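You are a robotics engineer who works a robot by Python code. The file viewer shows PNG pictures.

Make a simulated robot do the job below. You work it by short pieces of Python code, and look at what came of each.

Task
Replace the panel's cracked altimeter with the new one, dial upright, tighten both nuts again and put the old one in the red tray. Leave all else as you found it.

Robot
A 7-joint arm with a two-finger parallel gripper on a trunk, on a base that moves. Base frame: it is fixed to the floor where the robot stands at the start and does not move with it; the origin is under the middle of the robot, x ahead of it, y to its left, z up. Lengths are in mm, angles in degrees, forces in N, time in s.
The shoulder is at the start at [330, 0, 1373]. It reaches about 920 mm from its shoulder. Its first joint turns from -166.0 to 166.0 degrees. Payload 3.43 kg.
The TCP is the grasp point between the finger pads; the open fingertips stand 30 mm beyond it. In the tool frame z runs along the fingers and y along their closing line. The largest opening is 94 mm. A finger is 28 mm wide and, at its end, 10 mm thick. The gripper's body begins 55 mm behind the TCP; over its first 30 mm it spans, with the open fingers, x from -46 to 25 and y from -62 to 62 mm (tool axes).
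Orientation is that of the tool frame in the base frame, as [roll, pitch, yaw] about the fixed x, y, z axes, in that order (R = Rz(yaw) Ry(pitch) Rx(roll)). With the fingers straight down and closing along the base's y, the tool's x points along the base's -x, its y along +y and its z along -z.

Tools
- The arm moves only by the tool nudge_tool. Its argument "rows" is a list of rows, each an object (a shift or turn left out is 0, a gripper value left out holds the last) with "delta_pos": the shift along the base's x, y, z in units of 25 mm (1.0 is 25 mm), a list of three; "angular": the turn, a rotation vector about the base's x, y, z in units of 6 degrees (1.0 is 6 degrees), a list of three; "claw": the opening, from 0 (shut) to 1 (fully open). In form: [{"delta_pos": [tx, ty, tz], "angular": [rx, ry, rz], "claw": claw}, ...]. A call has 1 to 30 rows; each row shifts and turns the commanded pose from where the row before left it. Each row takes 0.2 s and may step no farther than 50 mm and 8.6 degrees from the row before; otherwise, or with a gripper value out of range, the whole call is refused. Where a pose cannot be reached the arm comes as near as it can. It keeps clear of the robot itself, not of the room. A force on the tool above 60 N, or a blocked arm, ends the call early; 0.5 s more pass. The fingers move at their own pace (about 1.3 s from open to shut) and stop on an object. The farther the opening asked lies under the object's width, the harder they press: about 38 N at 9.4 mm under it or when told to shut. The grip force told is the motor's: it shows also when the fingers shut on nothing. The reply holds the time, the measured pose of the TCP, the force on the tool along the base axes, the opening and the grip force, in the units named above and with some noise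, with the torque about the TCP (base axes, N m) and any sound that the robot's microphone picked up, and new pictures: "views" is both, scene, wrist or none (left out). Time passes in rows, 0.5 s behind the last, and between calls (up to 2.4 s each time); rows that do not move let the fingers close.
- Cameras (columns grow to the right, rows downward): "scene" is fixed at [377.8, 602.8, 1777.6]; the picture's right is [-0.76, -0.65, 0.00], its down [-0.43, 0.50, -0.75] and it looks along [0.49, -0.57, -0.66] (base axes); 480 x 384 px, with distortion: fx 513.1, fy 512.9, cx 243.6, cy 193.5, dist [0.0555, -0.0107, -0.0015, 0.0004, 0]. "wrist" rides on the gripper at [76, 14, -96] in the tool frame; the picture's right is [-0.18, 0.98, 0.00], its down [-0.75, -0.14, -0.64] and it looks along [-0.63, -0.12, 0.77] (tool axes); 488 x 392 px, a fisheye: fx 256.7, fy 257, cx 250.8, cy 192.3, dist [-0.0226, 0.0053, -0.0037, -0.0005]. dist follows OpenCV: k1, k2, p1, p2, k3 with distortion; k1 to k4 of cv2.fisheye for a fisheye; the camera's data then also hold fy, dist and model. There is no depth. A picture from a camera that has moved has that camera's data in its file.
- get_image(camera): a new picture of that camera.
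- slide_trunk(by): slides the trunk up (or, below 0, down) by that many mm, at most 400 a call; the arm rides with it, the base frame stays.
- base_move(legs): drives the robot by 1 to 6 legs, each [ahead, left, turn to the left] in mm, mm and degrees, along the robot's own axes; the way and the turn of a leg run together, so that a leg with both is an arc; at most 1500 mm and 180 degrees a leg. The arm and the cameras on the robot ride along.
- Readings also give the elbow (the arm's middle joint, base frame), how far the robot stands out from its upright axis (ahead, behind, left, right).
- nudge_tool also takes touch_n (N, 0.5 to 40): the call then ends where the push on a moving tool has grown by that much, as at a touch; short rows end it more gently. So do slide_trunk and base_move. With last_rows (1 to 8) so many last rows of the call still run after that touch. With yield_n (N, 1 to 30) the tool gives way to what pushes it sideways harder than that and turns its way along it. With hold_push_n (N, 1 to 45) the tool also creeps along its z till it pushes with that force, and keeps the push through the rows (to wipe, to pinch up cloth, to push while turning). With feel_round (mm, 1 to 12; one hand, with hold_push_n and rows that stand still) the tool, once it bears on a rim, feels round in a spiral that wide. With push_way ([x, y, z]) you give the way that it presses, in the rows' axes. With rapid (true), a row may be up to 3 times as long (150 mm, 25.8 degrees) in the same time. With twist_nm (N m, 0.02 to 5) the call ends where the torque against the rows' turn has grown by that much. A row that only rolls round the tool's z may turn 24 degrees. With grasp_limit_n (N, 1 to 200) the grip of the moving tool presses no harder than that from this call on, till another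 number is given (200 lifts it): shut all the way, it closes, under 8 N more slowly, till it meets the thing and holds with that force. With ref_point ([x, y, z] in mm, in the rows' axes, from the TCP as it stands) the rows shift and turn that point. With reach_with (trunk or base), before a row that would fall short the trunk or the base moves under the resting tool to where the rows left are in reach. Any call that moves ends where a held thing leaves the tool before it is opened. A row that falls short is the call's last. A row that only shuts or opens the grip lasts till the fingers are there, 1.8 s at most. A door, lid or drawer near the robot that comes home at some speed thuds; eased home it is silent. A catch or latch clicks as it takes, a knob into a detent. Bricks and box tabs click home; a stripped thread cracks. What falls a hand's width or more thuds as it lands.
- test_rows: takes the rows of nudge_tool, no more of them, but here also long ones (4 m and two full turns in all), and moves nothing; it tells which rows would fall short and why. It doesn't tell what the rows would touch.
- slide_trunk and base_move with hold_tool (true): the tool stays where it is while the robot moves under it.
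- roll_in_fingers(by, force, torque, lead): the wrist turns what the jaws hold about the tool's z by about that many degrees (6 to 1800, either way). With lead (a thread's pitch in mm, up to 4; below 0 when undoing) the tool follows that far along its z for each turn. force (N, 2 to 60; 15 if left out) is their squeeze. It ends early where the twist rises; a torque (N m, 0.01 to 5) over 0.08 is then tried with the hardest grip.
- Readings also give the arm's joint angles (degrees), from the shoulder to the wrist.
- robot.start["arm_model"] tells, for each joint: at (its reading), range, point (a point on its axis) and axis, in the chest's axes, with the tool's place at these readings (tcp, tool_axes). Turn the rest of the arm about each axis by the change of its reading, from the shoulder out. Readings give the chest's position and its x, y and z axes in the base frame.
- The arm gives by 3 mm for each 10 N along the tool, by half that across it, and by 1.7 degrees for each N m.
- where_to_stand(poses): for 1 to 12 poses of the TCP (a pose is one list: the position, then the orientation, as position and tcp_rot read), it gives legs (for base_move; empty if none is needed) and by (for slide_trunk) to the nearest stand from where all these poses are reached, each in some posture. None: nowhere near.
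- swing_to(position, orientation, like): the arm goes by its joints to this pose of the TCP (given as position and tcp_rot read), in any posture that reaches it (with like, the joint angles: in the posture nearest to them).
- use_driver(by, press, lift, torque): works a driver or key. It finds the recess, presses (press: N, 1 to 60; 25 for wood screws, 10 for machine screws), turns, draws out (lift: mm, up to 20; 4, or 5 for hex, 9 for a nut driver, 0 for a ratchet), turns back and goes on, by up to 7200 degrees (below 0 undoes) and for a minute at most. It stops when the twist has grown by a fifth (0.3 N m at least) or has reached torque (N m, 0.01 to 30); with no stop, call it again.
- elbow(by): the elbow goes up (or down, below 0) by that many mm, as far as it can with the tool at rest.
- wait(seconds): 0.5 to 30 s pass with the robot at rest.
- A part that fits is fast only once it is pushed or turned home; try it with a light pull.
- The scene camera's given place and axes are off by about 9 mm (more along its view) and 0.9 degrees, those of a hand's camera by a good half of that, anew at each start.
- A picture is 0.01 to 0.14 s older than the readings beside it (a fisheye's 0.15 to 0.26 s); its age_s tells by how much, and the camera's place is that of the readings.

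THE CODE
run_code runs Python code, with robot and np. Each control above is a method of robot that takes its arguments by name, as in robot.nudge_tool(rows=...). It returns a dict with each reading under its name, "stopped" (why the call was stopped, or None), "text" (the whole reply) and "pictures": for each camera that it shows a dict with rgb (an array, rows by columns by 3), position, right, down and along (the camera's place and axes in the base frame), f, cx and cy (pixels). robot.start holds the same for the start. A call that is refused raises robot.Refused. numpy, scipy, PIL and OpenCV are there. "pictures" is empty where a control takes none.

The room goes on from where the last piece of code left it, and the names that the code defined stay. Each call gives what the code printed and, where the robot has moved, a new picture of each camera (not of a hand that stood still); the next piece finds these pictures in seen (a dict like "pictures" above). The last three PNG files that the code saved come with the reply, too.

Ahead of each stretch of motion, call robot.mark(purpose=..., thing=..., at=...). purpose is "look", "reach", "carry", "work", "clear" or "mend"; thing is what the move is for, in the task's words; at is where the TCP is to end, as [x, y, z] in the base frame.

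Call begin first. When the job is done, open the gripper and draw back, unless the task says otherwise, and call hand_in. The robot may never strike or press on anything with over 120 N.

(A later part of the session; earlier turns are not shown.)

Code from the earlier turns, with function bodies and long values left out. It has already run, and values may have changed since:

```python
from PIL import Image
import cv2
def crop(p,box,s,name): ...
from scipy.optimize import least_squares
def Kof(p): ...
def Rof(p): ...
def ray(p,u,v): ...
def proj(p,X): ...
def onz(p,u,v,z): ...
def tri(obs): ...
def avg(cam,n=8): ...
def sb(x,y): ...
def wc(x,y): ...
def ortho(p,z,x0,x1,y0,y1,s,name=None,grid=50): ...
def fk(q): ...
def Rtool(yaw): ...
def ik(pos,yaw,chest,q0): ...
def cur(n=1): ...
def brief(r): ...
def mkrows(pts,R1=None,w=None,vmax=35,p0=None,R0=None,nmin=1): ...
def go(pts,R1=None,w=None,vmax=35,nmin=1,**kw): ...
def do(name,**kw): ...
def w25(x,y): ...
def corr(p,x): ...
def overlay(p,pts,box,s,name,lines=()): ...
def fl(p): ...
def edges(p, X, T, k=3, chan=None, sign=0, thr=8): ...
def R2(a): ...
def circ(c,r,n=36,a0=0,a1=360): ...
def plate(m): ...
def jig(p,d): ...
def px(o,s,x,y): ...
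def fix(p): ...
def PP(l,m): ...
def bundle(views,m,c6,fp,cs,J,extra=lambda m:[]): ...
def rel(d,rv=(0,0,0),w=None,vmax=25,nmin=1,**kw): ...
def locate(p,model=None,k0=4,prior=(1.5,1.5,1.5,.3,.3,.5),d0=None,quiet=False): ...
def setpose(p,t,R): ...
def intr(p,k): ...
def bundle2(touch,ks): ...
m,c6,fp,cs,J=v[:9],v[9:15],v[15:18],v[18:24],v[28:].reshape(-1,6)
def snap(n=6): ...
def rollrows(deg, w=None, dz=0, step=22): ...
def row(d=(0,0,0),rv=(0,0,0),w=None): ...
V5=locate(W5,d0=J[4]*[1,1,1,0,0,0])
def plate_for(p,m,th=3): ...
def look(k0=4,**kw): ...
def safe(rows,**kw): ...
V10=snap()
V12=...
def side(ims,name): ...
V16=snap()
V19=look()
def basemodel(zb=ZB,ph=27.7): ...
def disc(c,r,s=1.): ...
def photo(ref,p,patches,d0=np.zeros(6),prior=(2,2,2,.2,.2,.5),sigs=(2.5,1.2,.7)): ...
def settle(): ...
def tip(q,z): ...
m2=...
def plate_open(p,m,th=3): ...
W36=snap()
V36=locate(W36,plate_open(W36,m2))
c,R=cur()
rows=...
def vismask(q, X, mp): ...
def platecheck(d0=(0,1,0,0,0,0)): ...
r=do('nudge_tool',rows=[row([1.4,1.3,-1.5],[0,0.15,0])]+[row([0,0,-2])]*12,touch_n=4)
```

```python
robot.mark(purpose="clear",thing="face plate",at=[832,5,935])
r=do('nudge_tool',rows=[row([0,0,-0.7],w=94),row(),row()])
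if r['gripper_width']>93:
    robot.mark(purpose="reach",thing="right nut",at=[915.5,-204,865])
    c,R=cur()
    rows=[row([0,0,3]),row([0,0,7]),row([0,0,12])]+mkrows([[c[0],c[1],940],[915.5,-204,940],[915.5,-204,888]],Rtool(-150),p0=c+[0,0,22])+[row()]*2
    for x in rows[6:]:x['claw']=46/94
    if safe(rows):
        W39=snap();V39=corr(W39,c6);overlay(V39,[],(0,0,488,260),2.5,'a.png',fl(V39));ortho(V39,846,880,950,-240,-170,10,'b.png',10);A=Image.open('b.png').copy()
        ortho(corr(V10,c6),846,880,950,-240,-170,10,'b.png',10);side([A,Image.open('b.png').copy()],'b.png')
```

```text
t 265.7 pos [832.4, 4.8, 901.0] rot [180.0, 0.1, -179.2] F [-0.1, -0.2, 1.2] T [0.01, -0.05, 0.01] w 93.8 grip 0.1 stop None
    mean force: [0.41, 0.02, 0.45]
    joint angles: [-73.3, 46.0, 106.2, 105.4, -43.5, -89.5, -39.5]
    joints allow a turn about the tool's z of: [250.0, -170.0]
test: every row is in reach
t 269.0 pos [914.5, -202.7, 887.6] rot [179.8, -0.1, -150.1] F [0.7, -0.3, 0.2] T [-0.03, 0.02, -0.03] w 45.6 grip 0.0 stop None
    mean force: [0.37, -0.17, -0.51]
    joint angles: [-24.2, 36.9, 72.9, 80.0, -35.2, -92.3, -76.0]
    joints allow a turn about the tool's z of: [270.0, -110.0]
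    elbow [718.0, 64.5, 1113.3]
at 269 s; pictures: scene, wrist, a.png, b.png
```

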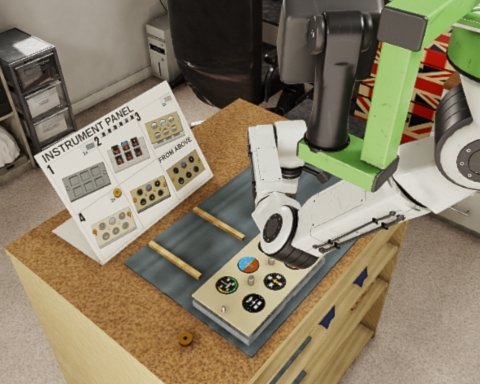

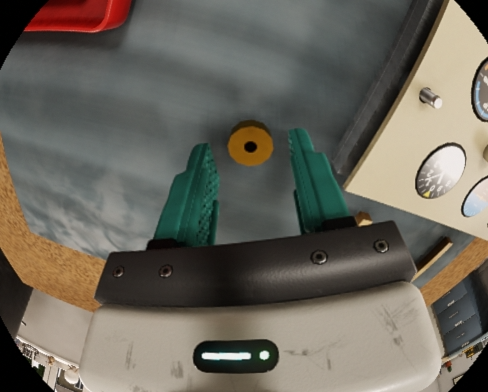

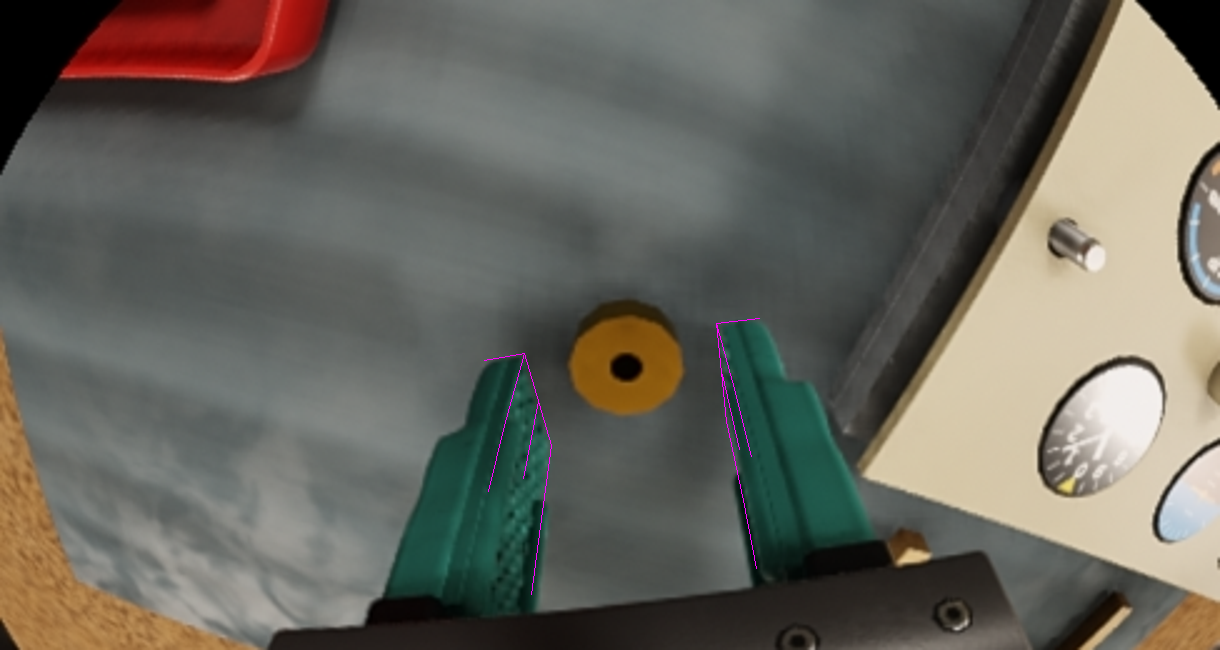

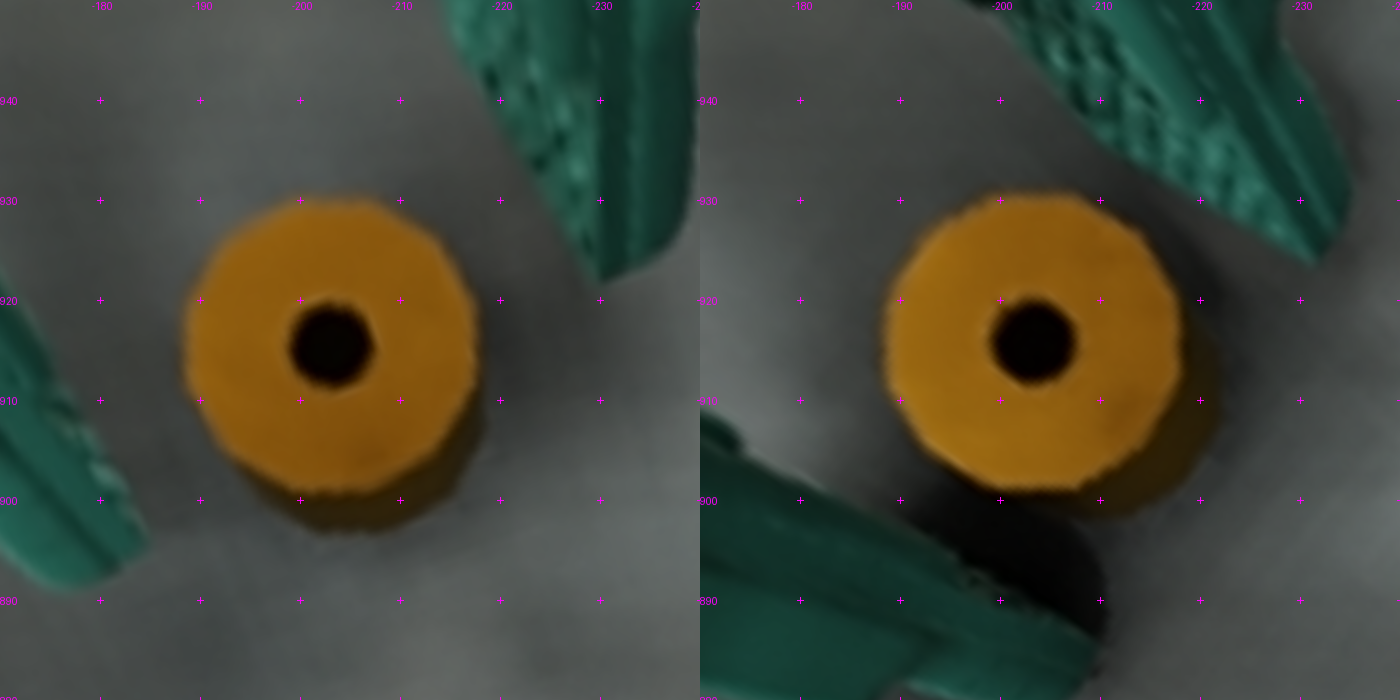

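```python
c,R=cur()
r=safe(mkrows([c+[0.8,-0.5,-23]],Rtool(-150),vmax=10)+[row(),row(w=0)])
W40=snap()
def nutfit(q,z0=18):
    # centre of the nut's top face in the tool frame, from its hole and rim
    c=np.array([0,0,z0],float)
    a=np.radians(np.arange(0,360,15));Th=np.c_[np.cos(a),np.sin(a),0*a]
    Tw=q['R'].apply(Th)
    for k in(3,1.5):
        f,n,ok=edges(q,q['tcp']+q['R'].apply(c+4.25*Th),Tw,k=k,sign=1,thr=4,chan=[1,0,0])
        s=least_squares(lambda v:(((proj(q,q['tcp']+q['R'].apply(np.r_[v[:2],z0]+v[2]*Th))-f)*n).sum(1))[ok],[c[0],c[1],4.25],loss='soft_l1',f_scale=.3);c[:2]=s.x[:2]
    print('nut in tool',s.x,ok.sum());return c
if 26<r['gripper_width']<31:
    robot.mark(purpose="carry",thing="right nut, onto its stud",at=[831.5,-126,907])
    c,R=cur()
    rows=[row([0,0,4]),row([0,0,12])]+mkrows([[c[0],c[1],938],[831.5,-126.3,938],[831.5,-126.3,920]],Rtool(-150),p0=c+[0,0,16],vmax=26)+[row()]*3
    if safe(rows):
        V41=look();overlay(V41,plate_for(V41,m)[0],(0,0,488,260),2.5,'a.png',fl(V41));nc=nutfit(V41,18.5);print(V41['tcp']+V41['R'].apply(nc+[0,0,16]))
        crop(V41,(190,110,310,220),8,'b.png')
```

```text
test: every row is in reach
t 271.3 pos [916.1, -204.1, 864.6] rot [179.9, -0.1, -150.0] F [-0.5, 0.0, 0.7] T [0.01, 0.01, -0.01] w 28.2 grip 37.6 stop None
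    mean force: [-0.01, -0.11, -0.14]
    joint angles: [-23.3, 36.6, 73.5, 76.1, -35.0, -88.3, -75.1]
    joints allow a turn about the tool's z of: [260.0, -110.0]
    elbow [715.5, 56.1, 1112.7]
test: every row is in reach
t 274.2 pos [831.7, -125.0, 918.7] rot [179.9, -0.1, -150.0] F [-0.2, 0.8, -0.6] T [0.02, -0.03, 0.03] w 28.2 grip 37.9 stop None
    mean force: [-0.17, 0.39, -0.54]
    joint angles: [-54.6, 33.1, 93.2, 105.7, -33.9, -101.3, -76.5]
    joints allow a turn about the tool's z of: [290.0, -190.0]
    elbow [636.5, 143.4, 1087.2]
located [ 831.62 -124.58  917.74] [-179.9    -0.24 -150.17] d [-0.08  0.42 -0.96 -0.24  0.02 -0.17] n 156 rms 0.56
nut in tool [0.33 0.16 4.22] 24
[ 831.16 -124.73  883.24]
at 274 s; pictures: scene, wrist, a.png, b.png
```

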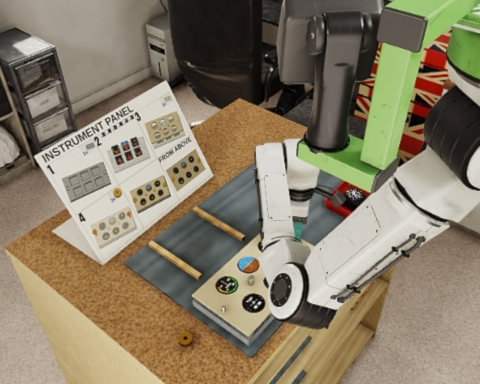

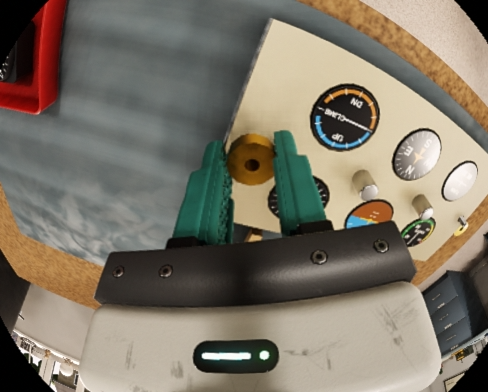

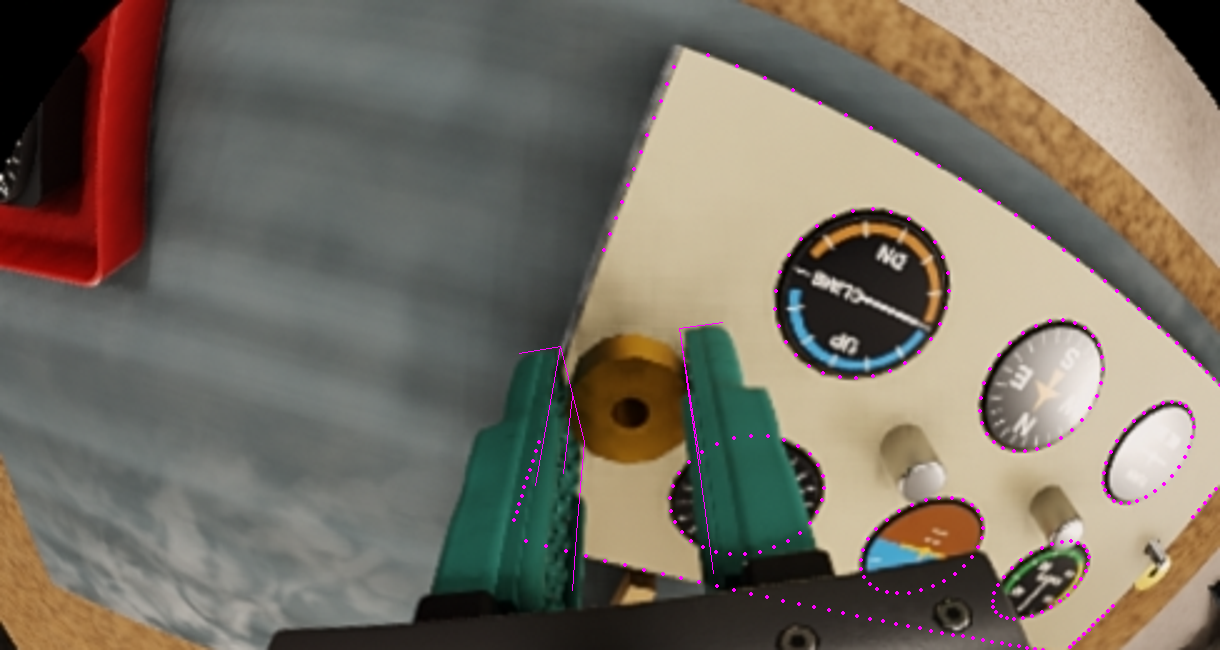

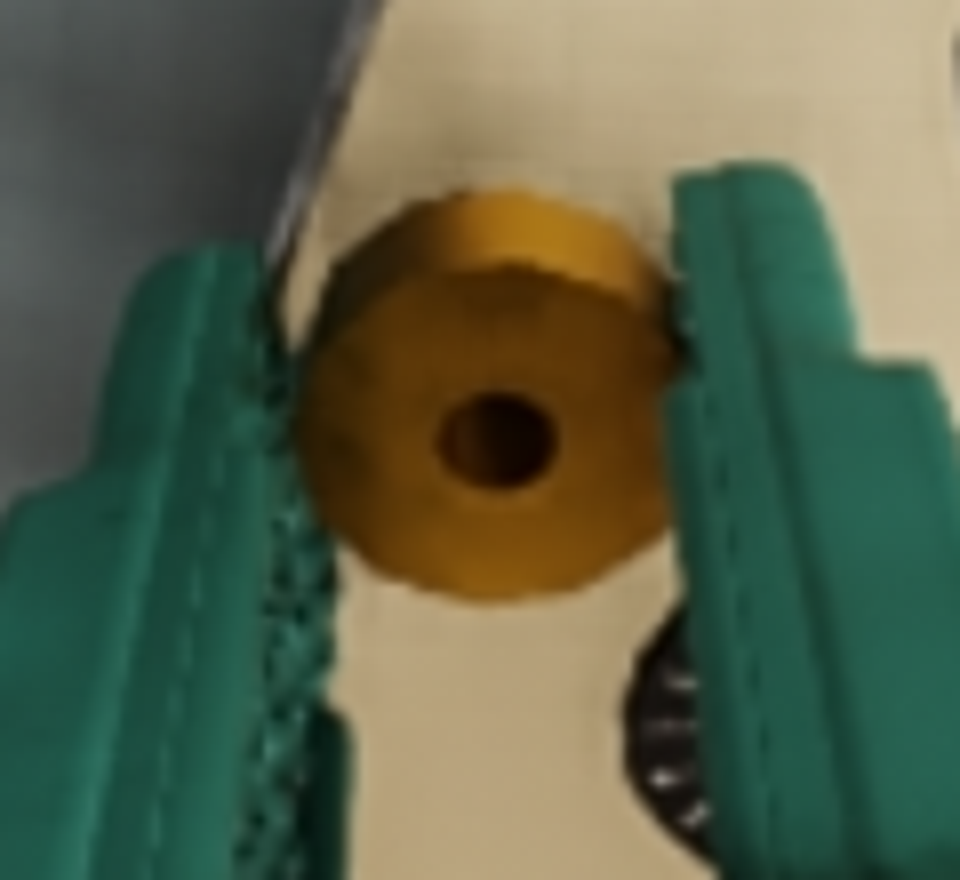

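```python
r=do('nudge_tool',rows=[row([0.2,-0.8,-1])]+[row([0,0,-1.5])]*9,touch_n=3)
settle();V42=look();nc=nutfit(V42,18.5);print(V42['tcp']+V42['R'].apply(nc+[0,0,16]))
```

```text
t 276.3 pos [832.6, -127.9, 908.7] rot [179.9, -0.1, -150.0] F [-0.1, 0.6, -1.0] T [0.04, 0.0, -0.01] w 28.2 grip 37.7 stop stopped in row 8: the force on the tool changed by as much as was asked; the commanded pose now lies on the row's line, as far along as the tool got
    joint angles: [-54.6, 32.6, 93.7, 104.5, -33.2, -100.2, -76.1]
    joints allow a turn about the tool's z of: [290.0, -190.0]
    stopped in row 8: the force on the tool changed by as much as was asked; the commanded pose now lies on the row's line, as far along as the tool got
t 276.8 pos [831.5, -126.8, 910.3] rot [179.9, 0.0, -150.0] F [1.2, 1.0, -0.3] T [0.02, 0.0, 0.01] w 28.2 grip 38.2 stop None
    mean force: [0.55, 0.9, -0.12]
    joint angles: [-54.6, 32.6, 93.7, 104.7, -33.2, -100.4, -76.2]
located [ 831.56 -126.33  909.81] [-179.86   -0.1  -150.16] d [ 0.06  0.47 -0.49 -0.25 -0.03 -0.16] n 142 rms 0.54
nut in tool [0.29 0.29 4.16] 24
[ 831.16 -126.32  875.31]
at 277 s; pictures: scene, wrist
```

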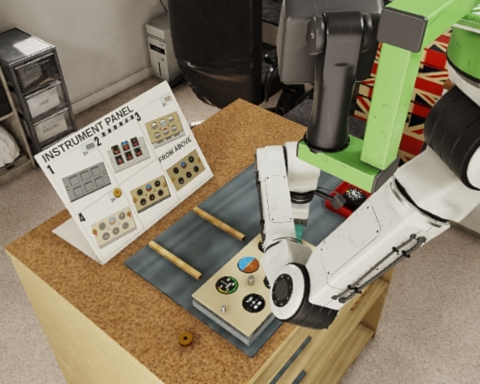

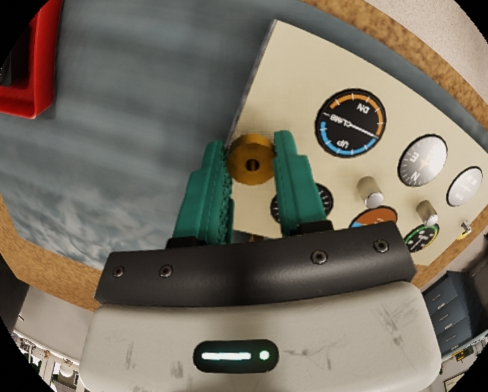

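```python
robot.mark(purpose="work",thing="screw on and tighten the right nut",at=[831.5,-126.3,901])
do('nudge_tool',rows=[row([0.2,0.5,-2.8]),row(),row()])
r=do('roll_in_fingers',by=1800,force=20,torque=0.5,lead=1.25);print(r['elbow'])
V43=look();overlay(V43,plate_for(V43,m)[0],(0,0,488,260),2.5,'a.png',fl(V43))
def nuth(q,xy):
    nc=nutfit(q,18.5);uv=proj(q,q['tcp']+q['R'].apply(nc))[0];o,d=ray(q,*uv);t=((np.array(xy)-o[:2])@d[:2])/(d[:2]@d[:2]);X=o+t*d;print('nut top',X,'over plate',X[2]-m[2])
nuth(V43,[831.6,-125.7])
```

```text
t 277.5 pos [832.4, -128.1, 908.6] rot [-180.0, -0.1, -150.0] F [0.9, -0.5, 2.4] T [0.03, 0.0, 0.02] w 28.2 grip 38.1 stop None
    mean force: [-0.09, 0.24, 2.04]
    joint angles: [-54.8, 32.5, 93.8, 104.3, -33.2, -100.0, -75.9]
    joints allow a turn about the tool's z of: [290.0, -190.0]
t 347.7 pos [831.6, -127.5, 902.1] rot [-180.0, 0.1, 53.9] F [-0.3, -0.7, -0.4] T [-0.01, 0.01, 0.01] w 44.7 grip 0.1 stop None
    mean force: [-0.03, -0.05, -0.78]
    joint angles: [-45.9, 50.6, 105.3, 100.9, -48.5, -85.4, 64.1]
    fingers rolled: 1536.0
    strokes: 11
[713.1, 175.7, 1158.1]
located [ 831.72 -125.92  901.49] [-179.91    0.16   53.86] d [ 0.12  1.58 -0.61  0.    0.11 -0.04] n 138 rms 0.51
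nut in tool [ 0.8  -0.15  4.4 ] 18
nut top [ 831.55 -125.65  882.03] over plate 14.89328112778071
at 348 s; pictures: scene, wrist, a.png
```

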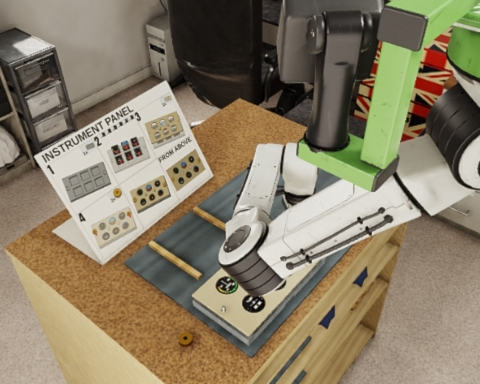

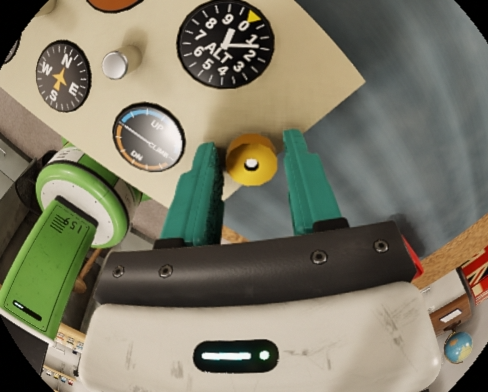

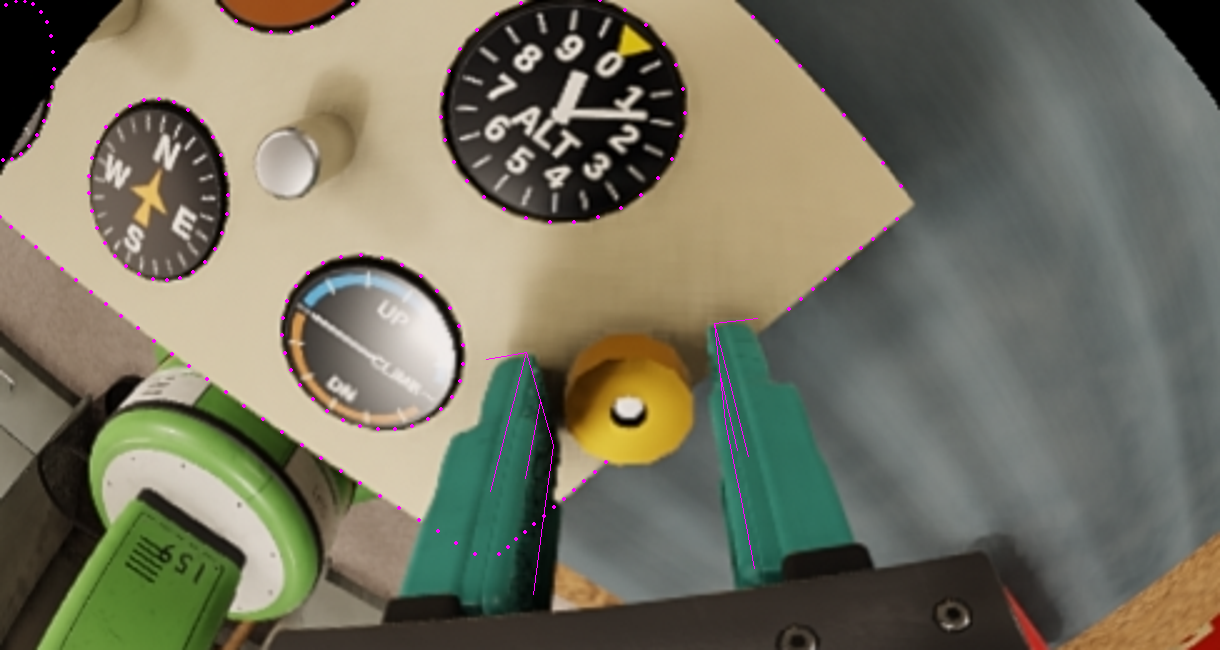

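```python
r=do('roll_in_fingers',by=720,force=20,torque=0.5,lead=1.25);print(r['elbow'])
V44=look();overlay(V44,plate_for(V44,m)[0],(0,0,488,260),2.5,'a.png',fl(V44));nuth(V44,[831.6,-125.7])
ortho(V44,m[2]+16,807,857,-150,-100,12,'b.png',10);A=Image.open('b.png').copy();ortho(V5,m[2]+16,807,857,-150,-100,12,'b.png',10);side([A,Image.open('b.png').copy()],'b.png')
```

```text
t 364.7 pos [831.5, -126.9, 900.5] rot [-179.7, 0.4, 104.5] F [-0.1, 0.0, 0.3] T [0.02, 0.05, 0.02] w 45.3 grip 0.2 stop the twist at the wrist rose to the torque asked for
    mean force: [-0.04, -0.24, 0.54]
    joint angles: [-52.0, 39.0, 98.3, 102.1, -39.1, -94.0, 23.6]
    fingers rolled: 126.0
    strokes: 4
    stopped: the twist at the wrist rose to the torque asked for
[661.7, 159.9, 1110.5]
located [ 832.12 -125.7   900.05] [-179.69    0.35  104.42] d [ 0.62  1.2  -0.45  0.04  0.02 -0.08] n 103 rms 0.59
nut in tool [-0.75 -0.38  4.3 ] 24
nut top [ 831.79 -125.68  882.97] over plate 15.841664160314963
at 365 s; pictures: scene, wrist, a.png, b.png
```

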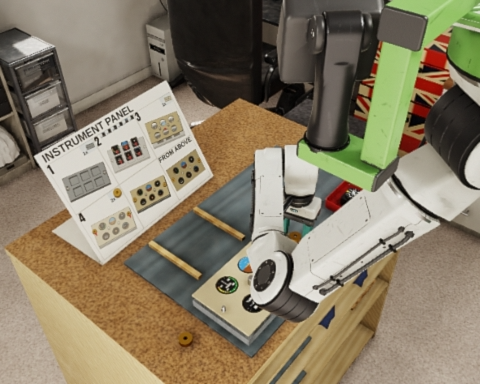

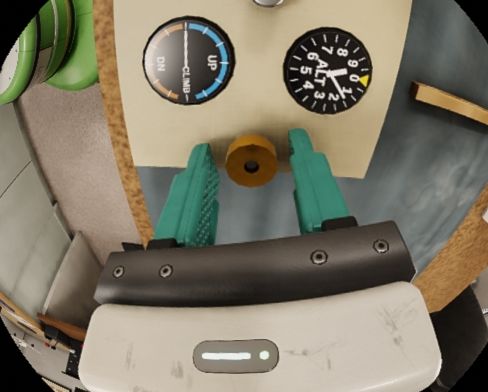

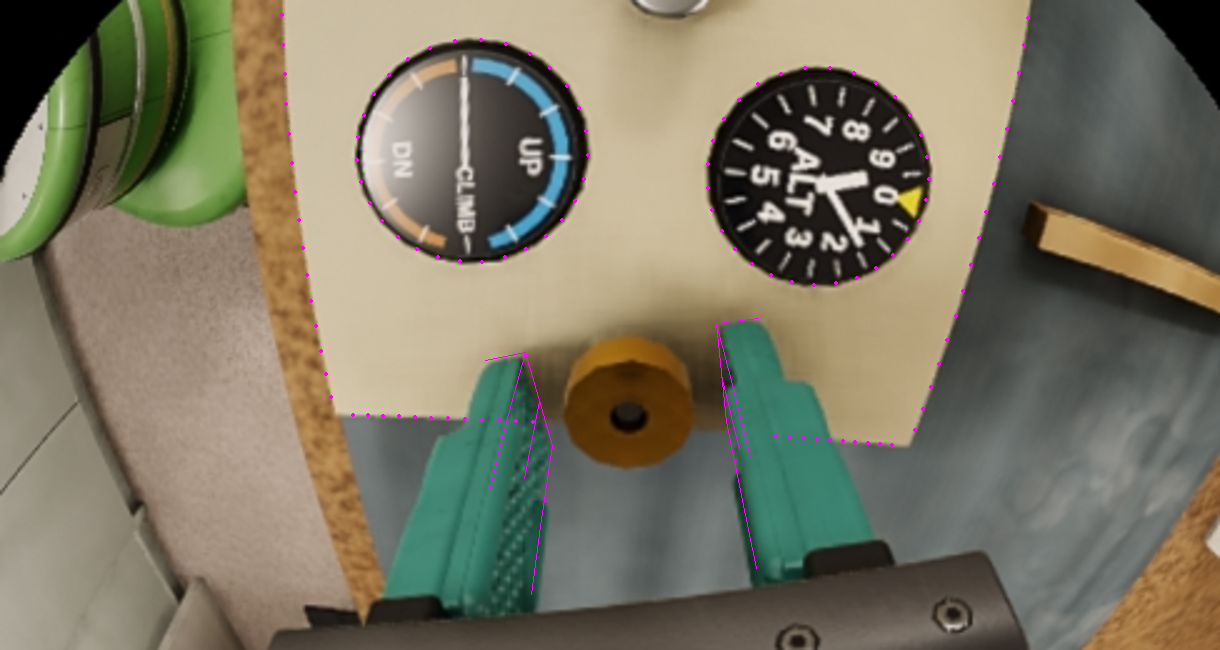

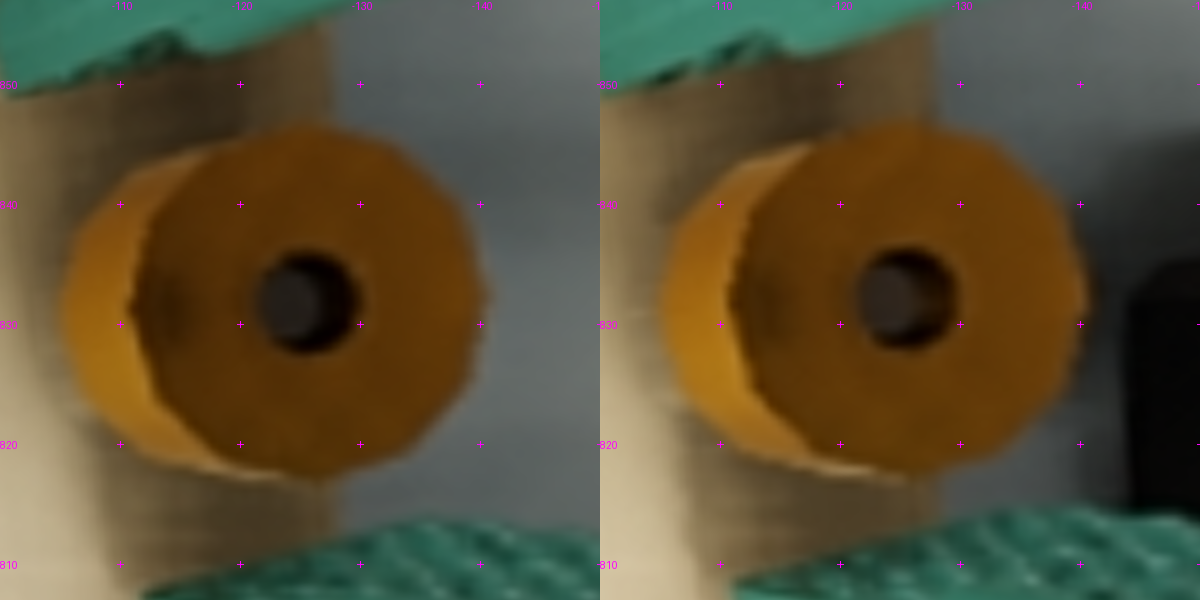

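```python
robot.mark(purpose="reach",thing="left nut",at=[860.3,222.4,855])
c,R=cur()
rows=[row([0,0,5]),row([0,0,14])]+mkrows([[c[0],c[1],945],[860.3,222.4,945],[860.3,222.4,880]],Rtool(-150),p0=c+[0,0,19],vmax=36)+[row()]*3
if safe(rows):
    W45=snap();V45=corr(W45,c6);overlay(V45,[],(0,0,488,260),2.5,'a.png',fl(V45));ortho(V45,838,825,895,187,257,9,'b.png',10);A=Image.open('b.png').copy()
    ortho(corr(V16,c6),838,825,895,187,257,9,'b.png',10);side([A,Image.open('b.png').copy()],'b.png');print(W45['cam_tcp'],V16['cam_tcp']);L45=locate(W45,plate_for(W45,m))
```

```text
test: every row is in reach
t 369.4 pos [859.4, 224.3, 880.4] rot [-180.0, -0.1, -150.3] F [-0.1, 0.3, 0.6] T [-0.01, -0.03, 0.01] w 45.3 grip 0.0 stop None
    mean force: [-0.09, 0.45, -0.07]
    joint angles: [-90.0, 32.9, 79.4, 88.0, -32.5, -94.1, -19.5]
    joints allow a turn about the tool's z of: [220.0, -170.0]
    elbow [527.6, 209.8, 1095.2]
[860.62 223.5  882.29] [860.07 221.25 852.8 ]
located [857.08 225.35 880.4 ] [ 179.97    0.21 -150.09] d [-2.32  1.05  0.    0.19 -0.26  0.21] n 68 rms 0.43
at 369 s; pictures: scene, wrist, a.png, b.png
```

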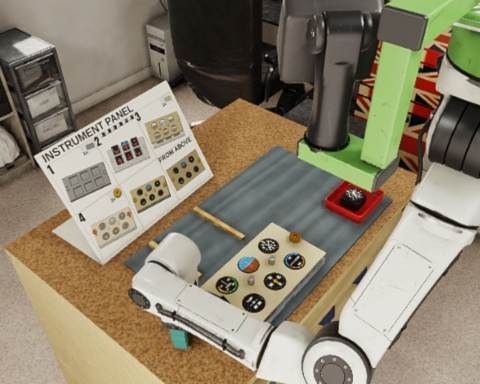

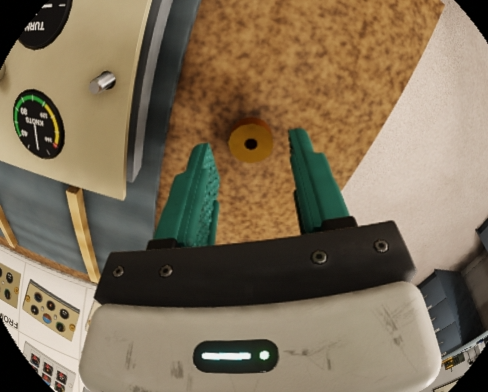

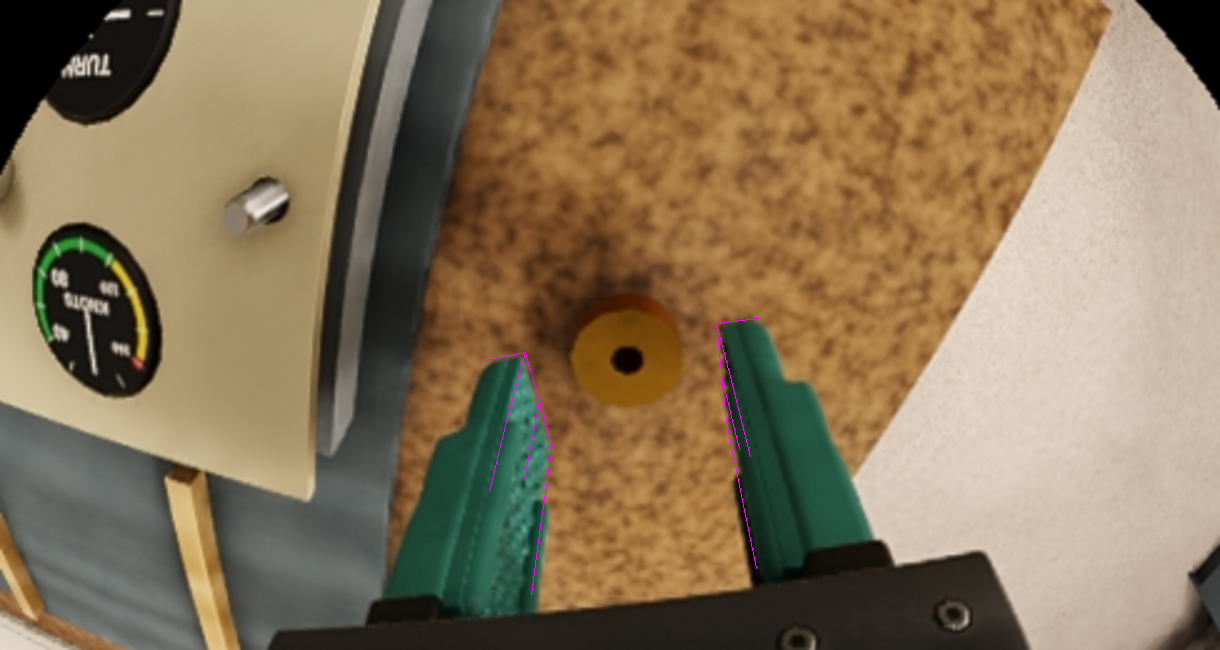

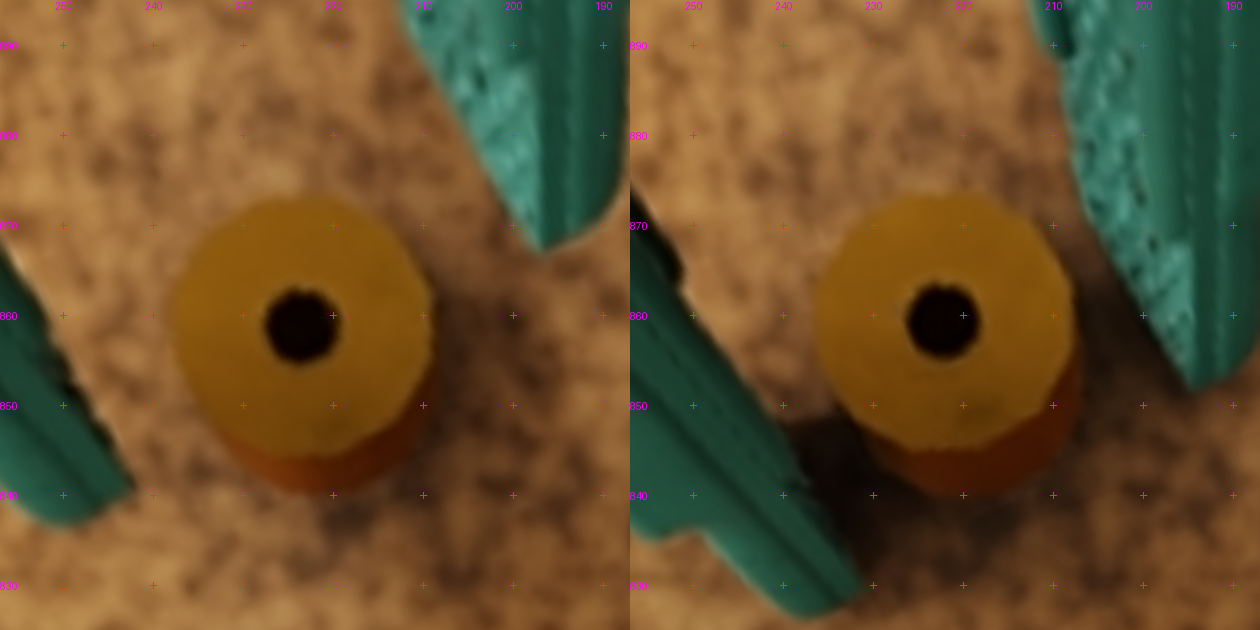

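```python
c,R=cur()
r=safe(mkrows([c+[0.1,-0.5,-25.3]],Rtool(-150),vmax=10)+[row(),row(w=0)])
if 26<r['gripper_width']<31:
    robot.mark(purpose="carry",thing="left nut, onto its stud",at=[829,136,907])
    c,R=cur()
    rows=[row([0,0,4]),row([0,0,12])]+mkrows([[c[0],c[1],938],[829,135.8,938],[829,135.8,920]],Rtool(-150),p0=c+[0,0,16],vmax=26)+[row()]*3
    if safe(rows):
        V46=look();overlay(V46,plate_for(V46,m)[0],(0,0,488,260),2.5,'a.png',fl(V46));nc=nutfit(V46,18.5);print(V46['tcp']+V46['R'].apply(nc+[0,0,16]))
        crop(V46,(190,110,310,220),8,'b.png')
```

```text
test: every row is in reach
t 371.5 pos [860.2, 222.0, 854.9] rot [-179.9, 0.2, -149.8] F [0.3, 0.3, -0.1] T [0.0, -0.01, -0.02] w 28.1 grip 38.4 stop None
    mean force: [-0.23, -0.03, -0.17]
    joint angles: [-90.0, 31.3, 79.9, 84.8, -30.7, -90.6, -18.7]
    joints allow a turn about the tool's z of: [220.0, -170.0]
    elbow [527.1, 202.7, 1088.1]
test: every row is in reach
t 374.2 pos [829.3, 134.6, 919.4] rot [-179.9, -0.2, -149.8] F [0.6, -0.3, -0.3] T [0.0, 0.03, -0.04] w 28.1 grip 38.1 stop None
    mean force: [-0.27, 0.14, -0.59]
    joint angles: [-98.0, 28.7, 90.3, 106.5, -29.8, -104.4, -30.4]
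    joints allow a turn about the tool's z of: [240.0, -170.0]
    elbow [502.1, 180.5, 1075.1]
located [827.32 137.18 919.69] [ 179.9    -0.24 -149.84] d [-1.98  2.58  0.29  0.15  0.14 -0.04] n 212 rms 0.48
nut in tool [-0.62  0.16  4.19] 24
[827.62 137.6  885.18]
at 374 s; pictures: scene, wrist, a.png, b.png
```

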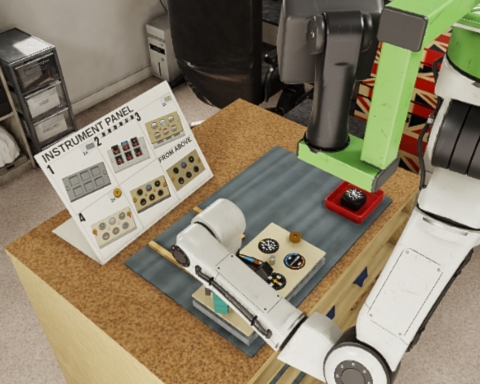

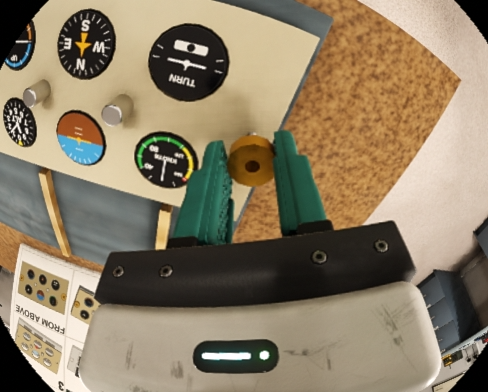

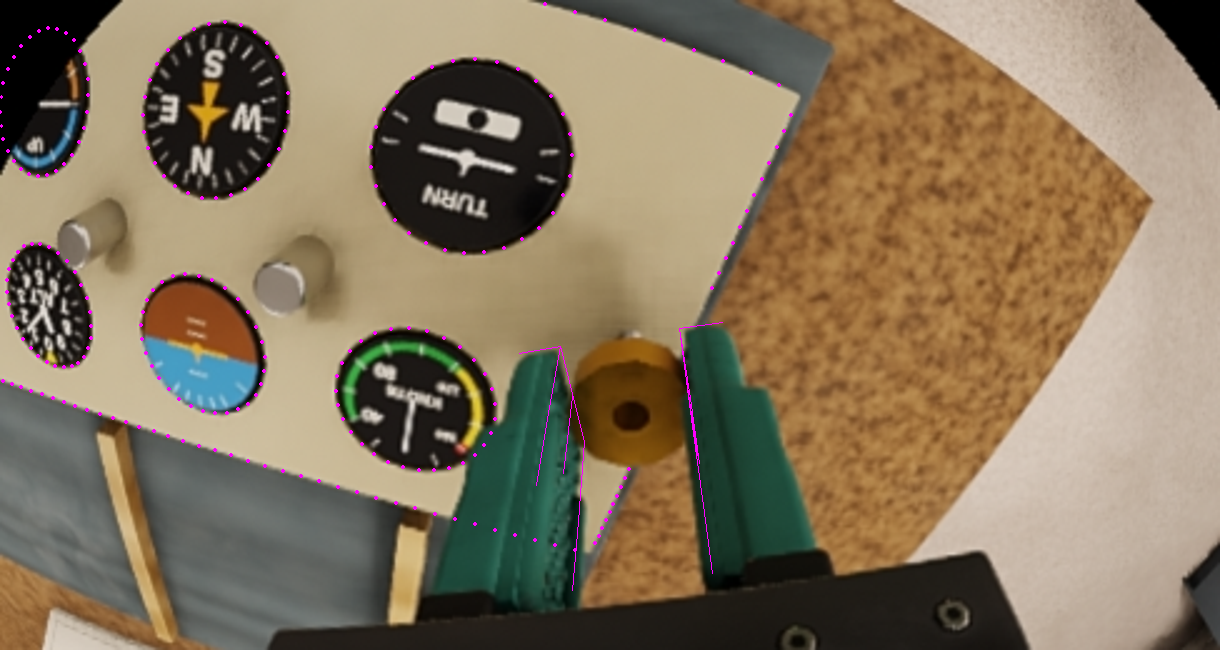

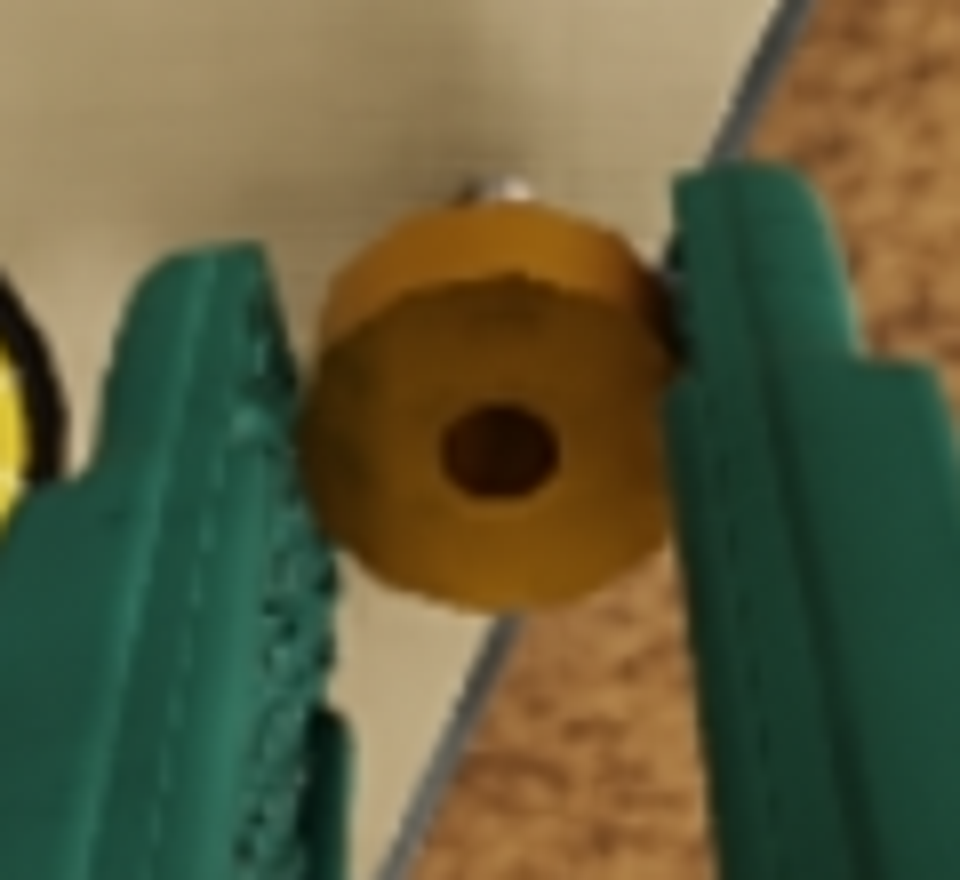

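```python
r=do('nudge_tool',rows=[row([0,-0.3,-2])]+[row([0,0,-1.5])]*9,touch_n=3)
settle();V47=look(d0=[-2,2.5,0,0,0,0]);nc=nutfit(V47,18.5);print(V47['tcp']+V47['R'].apply(nc+[0,0,16]))
```

```text
t 376.5 pos [828.7, 134.9, 908.9] rot [-179.9, -0.2, -149.9] F [0.9, 0.1, 0.1] T [0.01, -0.01, 0.03] w 28.1 grip 38.2 stop stopped in row 9: the force on the tool changed by as much as was asked; the commanded pose now lies on the row's line, as far along as the tool got
    joint angles: [-98.8, 28.3, 91.5, 105.2, -29.2, -102.9, -29.9]
    joints allow a turn about the tool's z of: [240.0, -230.0]
    stopped in row 9: the force on the tool changed by as much as was asked; the commanded pose now lies on the row's line, as far along as the tool got
t 377.0 pos [828.9, 135.1, 908.9] rot [180.0, -0.4, -149.8] F [-2.3, -1.6, 0.1] T [-0.01, 0.1, 0.01] w 28.1 grip 37.5 stop None
    mean force: [-1.34, -0.69, -0.28]
    joint angles: [-98.4, 28.3, 91.1, 105.0, -29.3, -103.0, -29.8]
located [827.07 137.01 909.42] [ 179.93   -0.32 -149.86] d [-1.83  1.91  0.52  0.1  -0.03 -0.06] n 196 rms 0.5
nut in tool [-0.55  0.28  4.1 ] 24
[827.22 137.47 874.92]
at 377 s; pictures: scene, wrist
```

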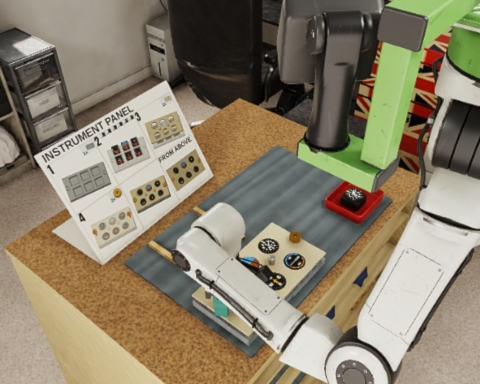

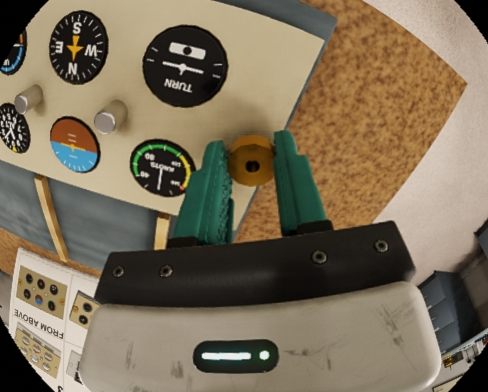

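```python
robot.mark(purpose="work",thing="screw on and tighten the left nut",at=[829,135,901])
do('nudge_tool',rows=[row([0,-0.1,-2.5]),row(),row()])
r=do('roll_in_fingers',by=1800,force=20,torque=0.5,lead=1.25);print(r['elbow'])
V48=look(d0=[-2,2,0,0,0,0]);overlay(V48,plate_for(V48,m)[0],(0,0,488,260),2.5,'a.png',fl(V48));nuth(V48,[827.4,137.2])
```

```text
t 377.7 pos [829.0, 134.9, 908.2] rot [179.9, -0.2, -149.8] F [-0.3, -0.2, 3.6] T [-0.02, 0.04, -0.01] w 28.1 grip 37.7 stop None
    mean force: [-0.37, -0.62, 3.07]
    joint angles: [-98.7, 28.2, 91.4, 105.0, -29.1, -102.7, -29.8]
    joints allow a turn about the tool's z of: [240.0, -230.0]
t 444.0 pos [829.5, 135.9, 903.4] rot [-180.0, -1.0, 165.8] F [-0.6, 0.0, 1.1] T [0.01, 0.0, 0.02] w 44.2 grip 0.1 stop the twist at the wrist rose to the torque asked for
    mean force: [-0.14, -0.9, 0.5]
    joint angles: [-91.3, 43.1, 100.0, 101.5, -42.4, -92.5, 0.6]
    fingers rolled: 1480.0
    strokes: 11
    stopped: the twist at the wrist rose to the torque asked for
[518.9, 249.5, 1124.6]
located [827.86 137.61 902.54] [-179.94   -0.95  165.87] d [-1.64  1.71 -0.86 -0.07 -0.04  0.07] n 187 rms 0.35
nut in tool [ 0.51 -0.26  4.22] 24
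nut top [827.46 137.33 883.27] over plate 16.14226106719741
at 444 s; pictures: scene, wrist, a.png
```

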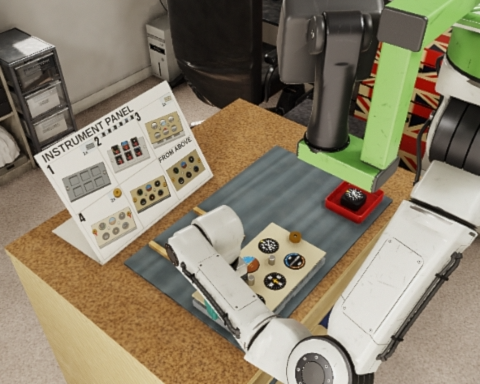

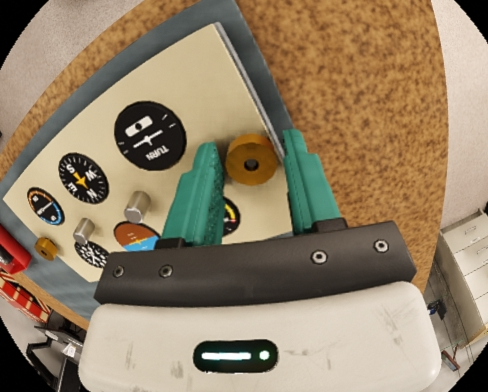

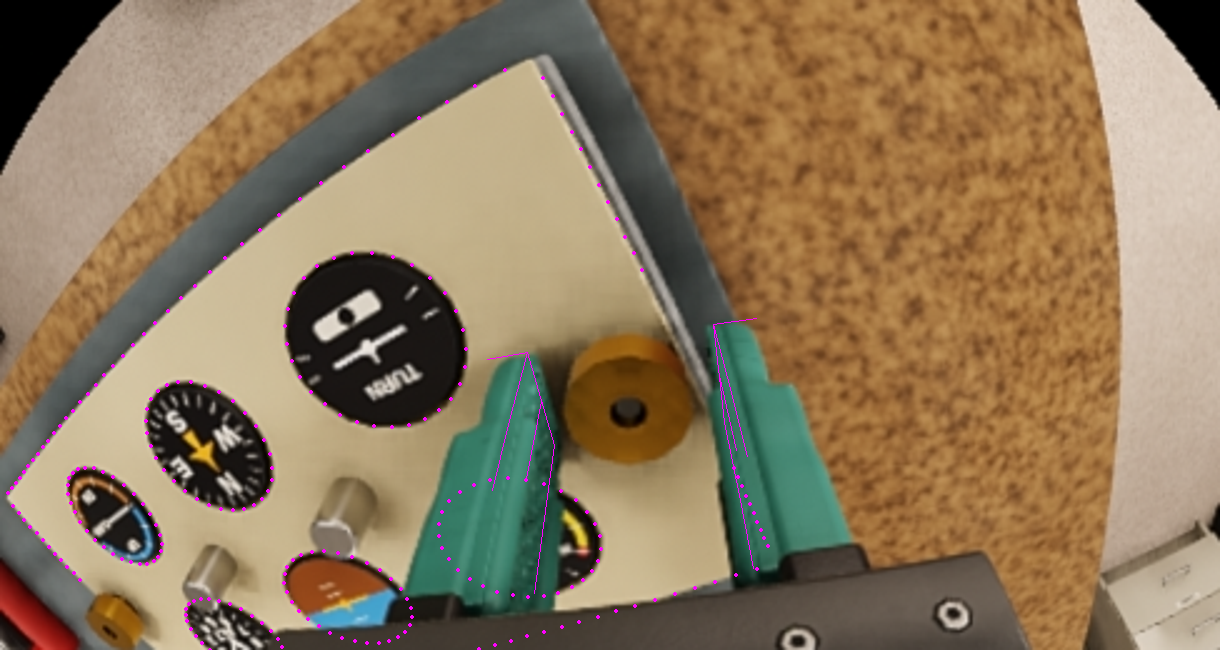

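```python
ims=[]
for q in(V5,V12,V44,V48):
    nc=nutfit(q,18.5);u,v=proj(q,q['tcp']+q['R'].apply(nc))[0]
    M=np.array([[12,0,156-12*u],[0,12,156-12*v]]);im=cv2.warpAffine(q['rgb'],M,(312,312),flags=cv2.INTER_CUBIC);ims.append(Image.fromarray((255*(im/255.)**.55).astype(np.uint8)))
side(ims,'a.png')
```

```text
nut in tool [-1.26 -0.71  4.27] 24
nut in tool [-2.14  0.12  4.43] 18
nut in tool [-0.75 -0.38  4.3 ] 24
nut in tool [ 0.51 -0.26  4.22] 24
at 444 s; pictures: a.png
```

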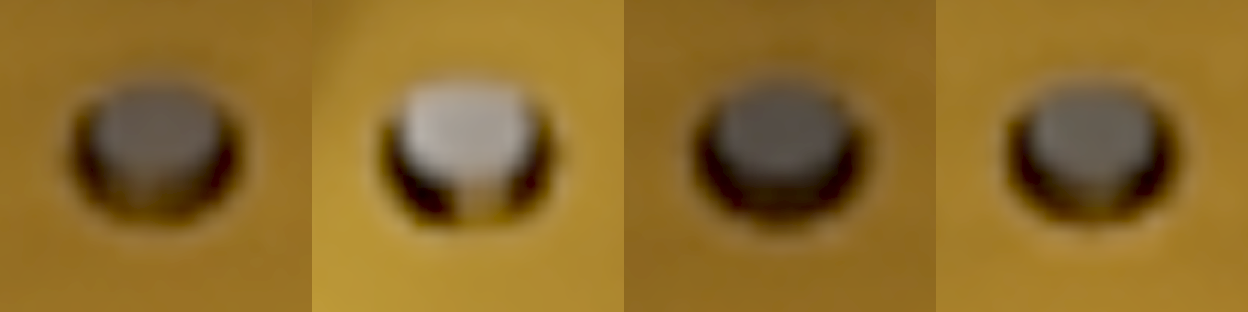

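```python
robot.mark(purpose="clear",thing="the panel",at=[815,20,1040])
c,R=cur()
rows=[row([0,0,5]),row([0,0,14])]+mkrows([[c[0],c[1],970],[815,20,1040]],Rtool(180),p0=c+[0,0,19],w=94,vmax=32)+[row()]*2
if safe(rows):
    V49=look();ortho(V49,m[2],720,1130,-470,200,1.8,'a.png',0)
    S3=avg('scene',4);crop(S3,(100,140,420,380),3.5,'b.png')
```

```text
test: every row is in reach
t 446.5 pos [815.9, 19.0, 1040.1] rot [180.0, 0.4, 179.8] F [-0.6, 0.4, 0.2] T [-0.01, 0.02, -0.03] w 93.8 grip 0.0 stop None
    mean force: [-0.14, -0.11, 0.03]
    joint angles: [-71.2, 59.2, 97.5, 121.6, -59.6, -99.8, -49.3]
    joints allow a turn about the tool's z of: [160.0, -130.0]
    elbow [628.5, 290.9, 1205.7]
located [ 814.92   20.77 1040.36] [179.87   0.34 179.82] d [-0.98  1.77  0.26  0.13  0.06  0.02] n 274 rms 0.49
at 447 s; pictures: scene, wrist, a.png, b.png
```

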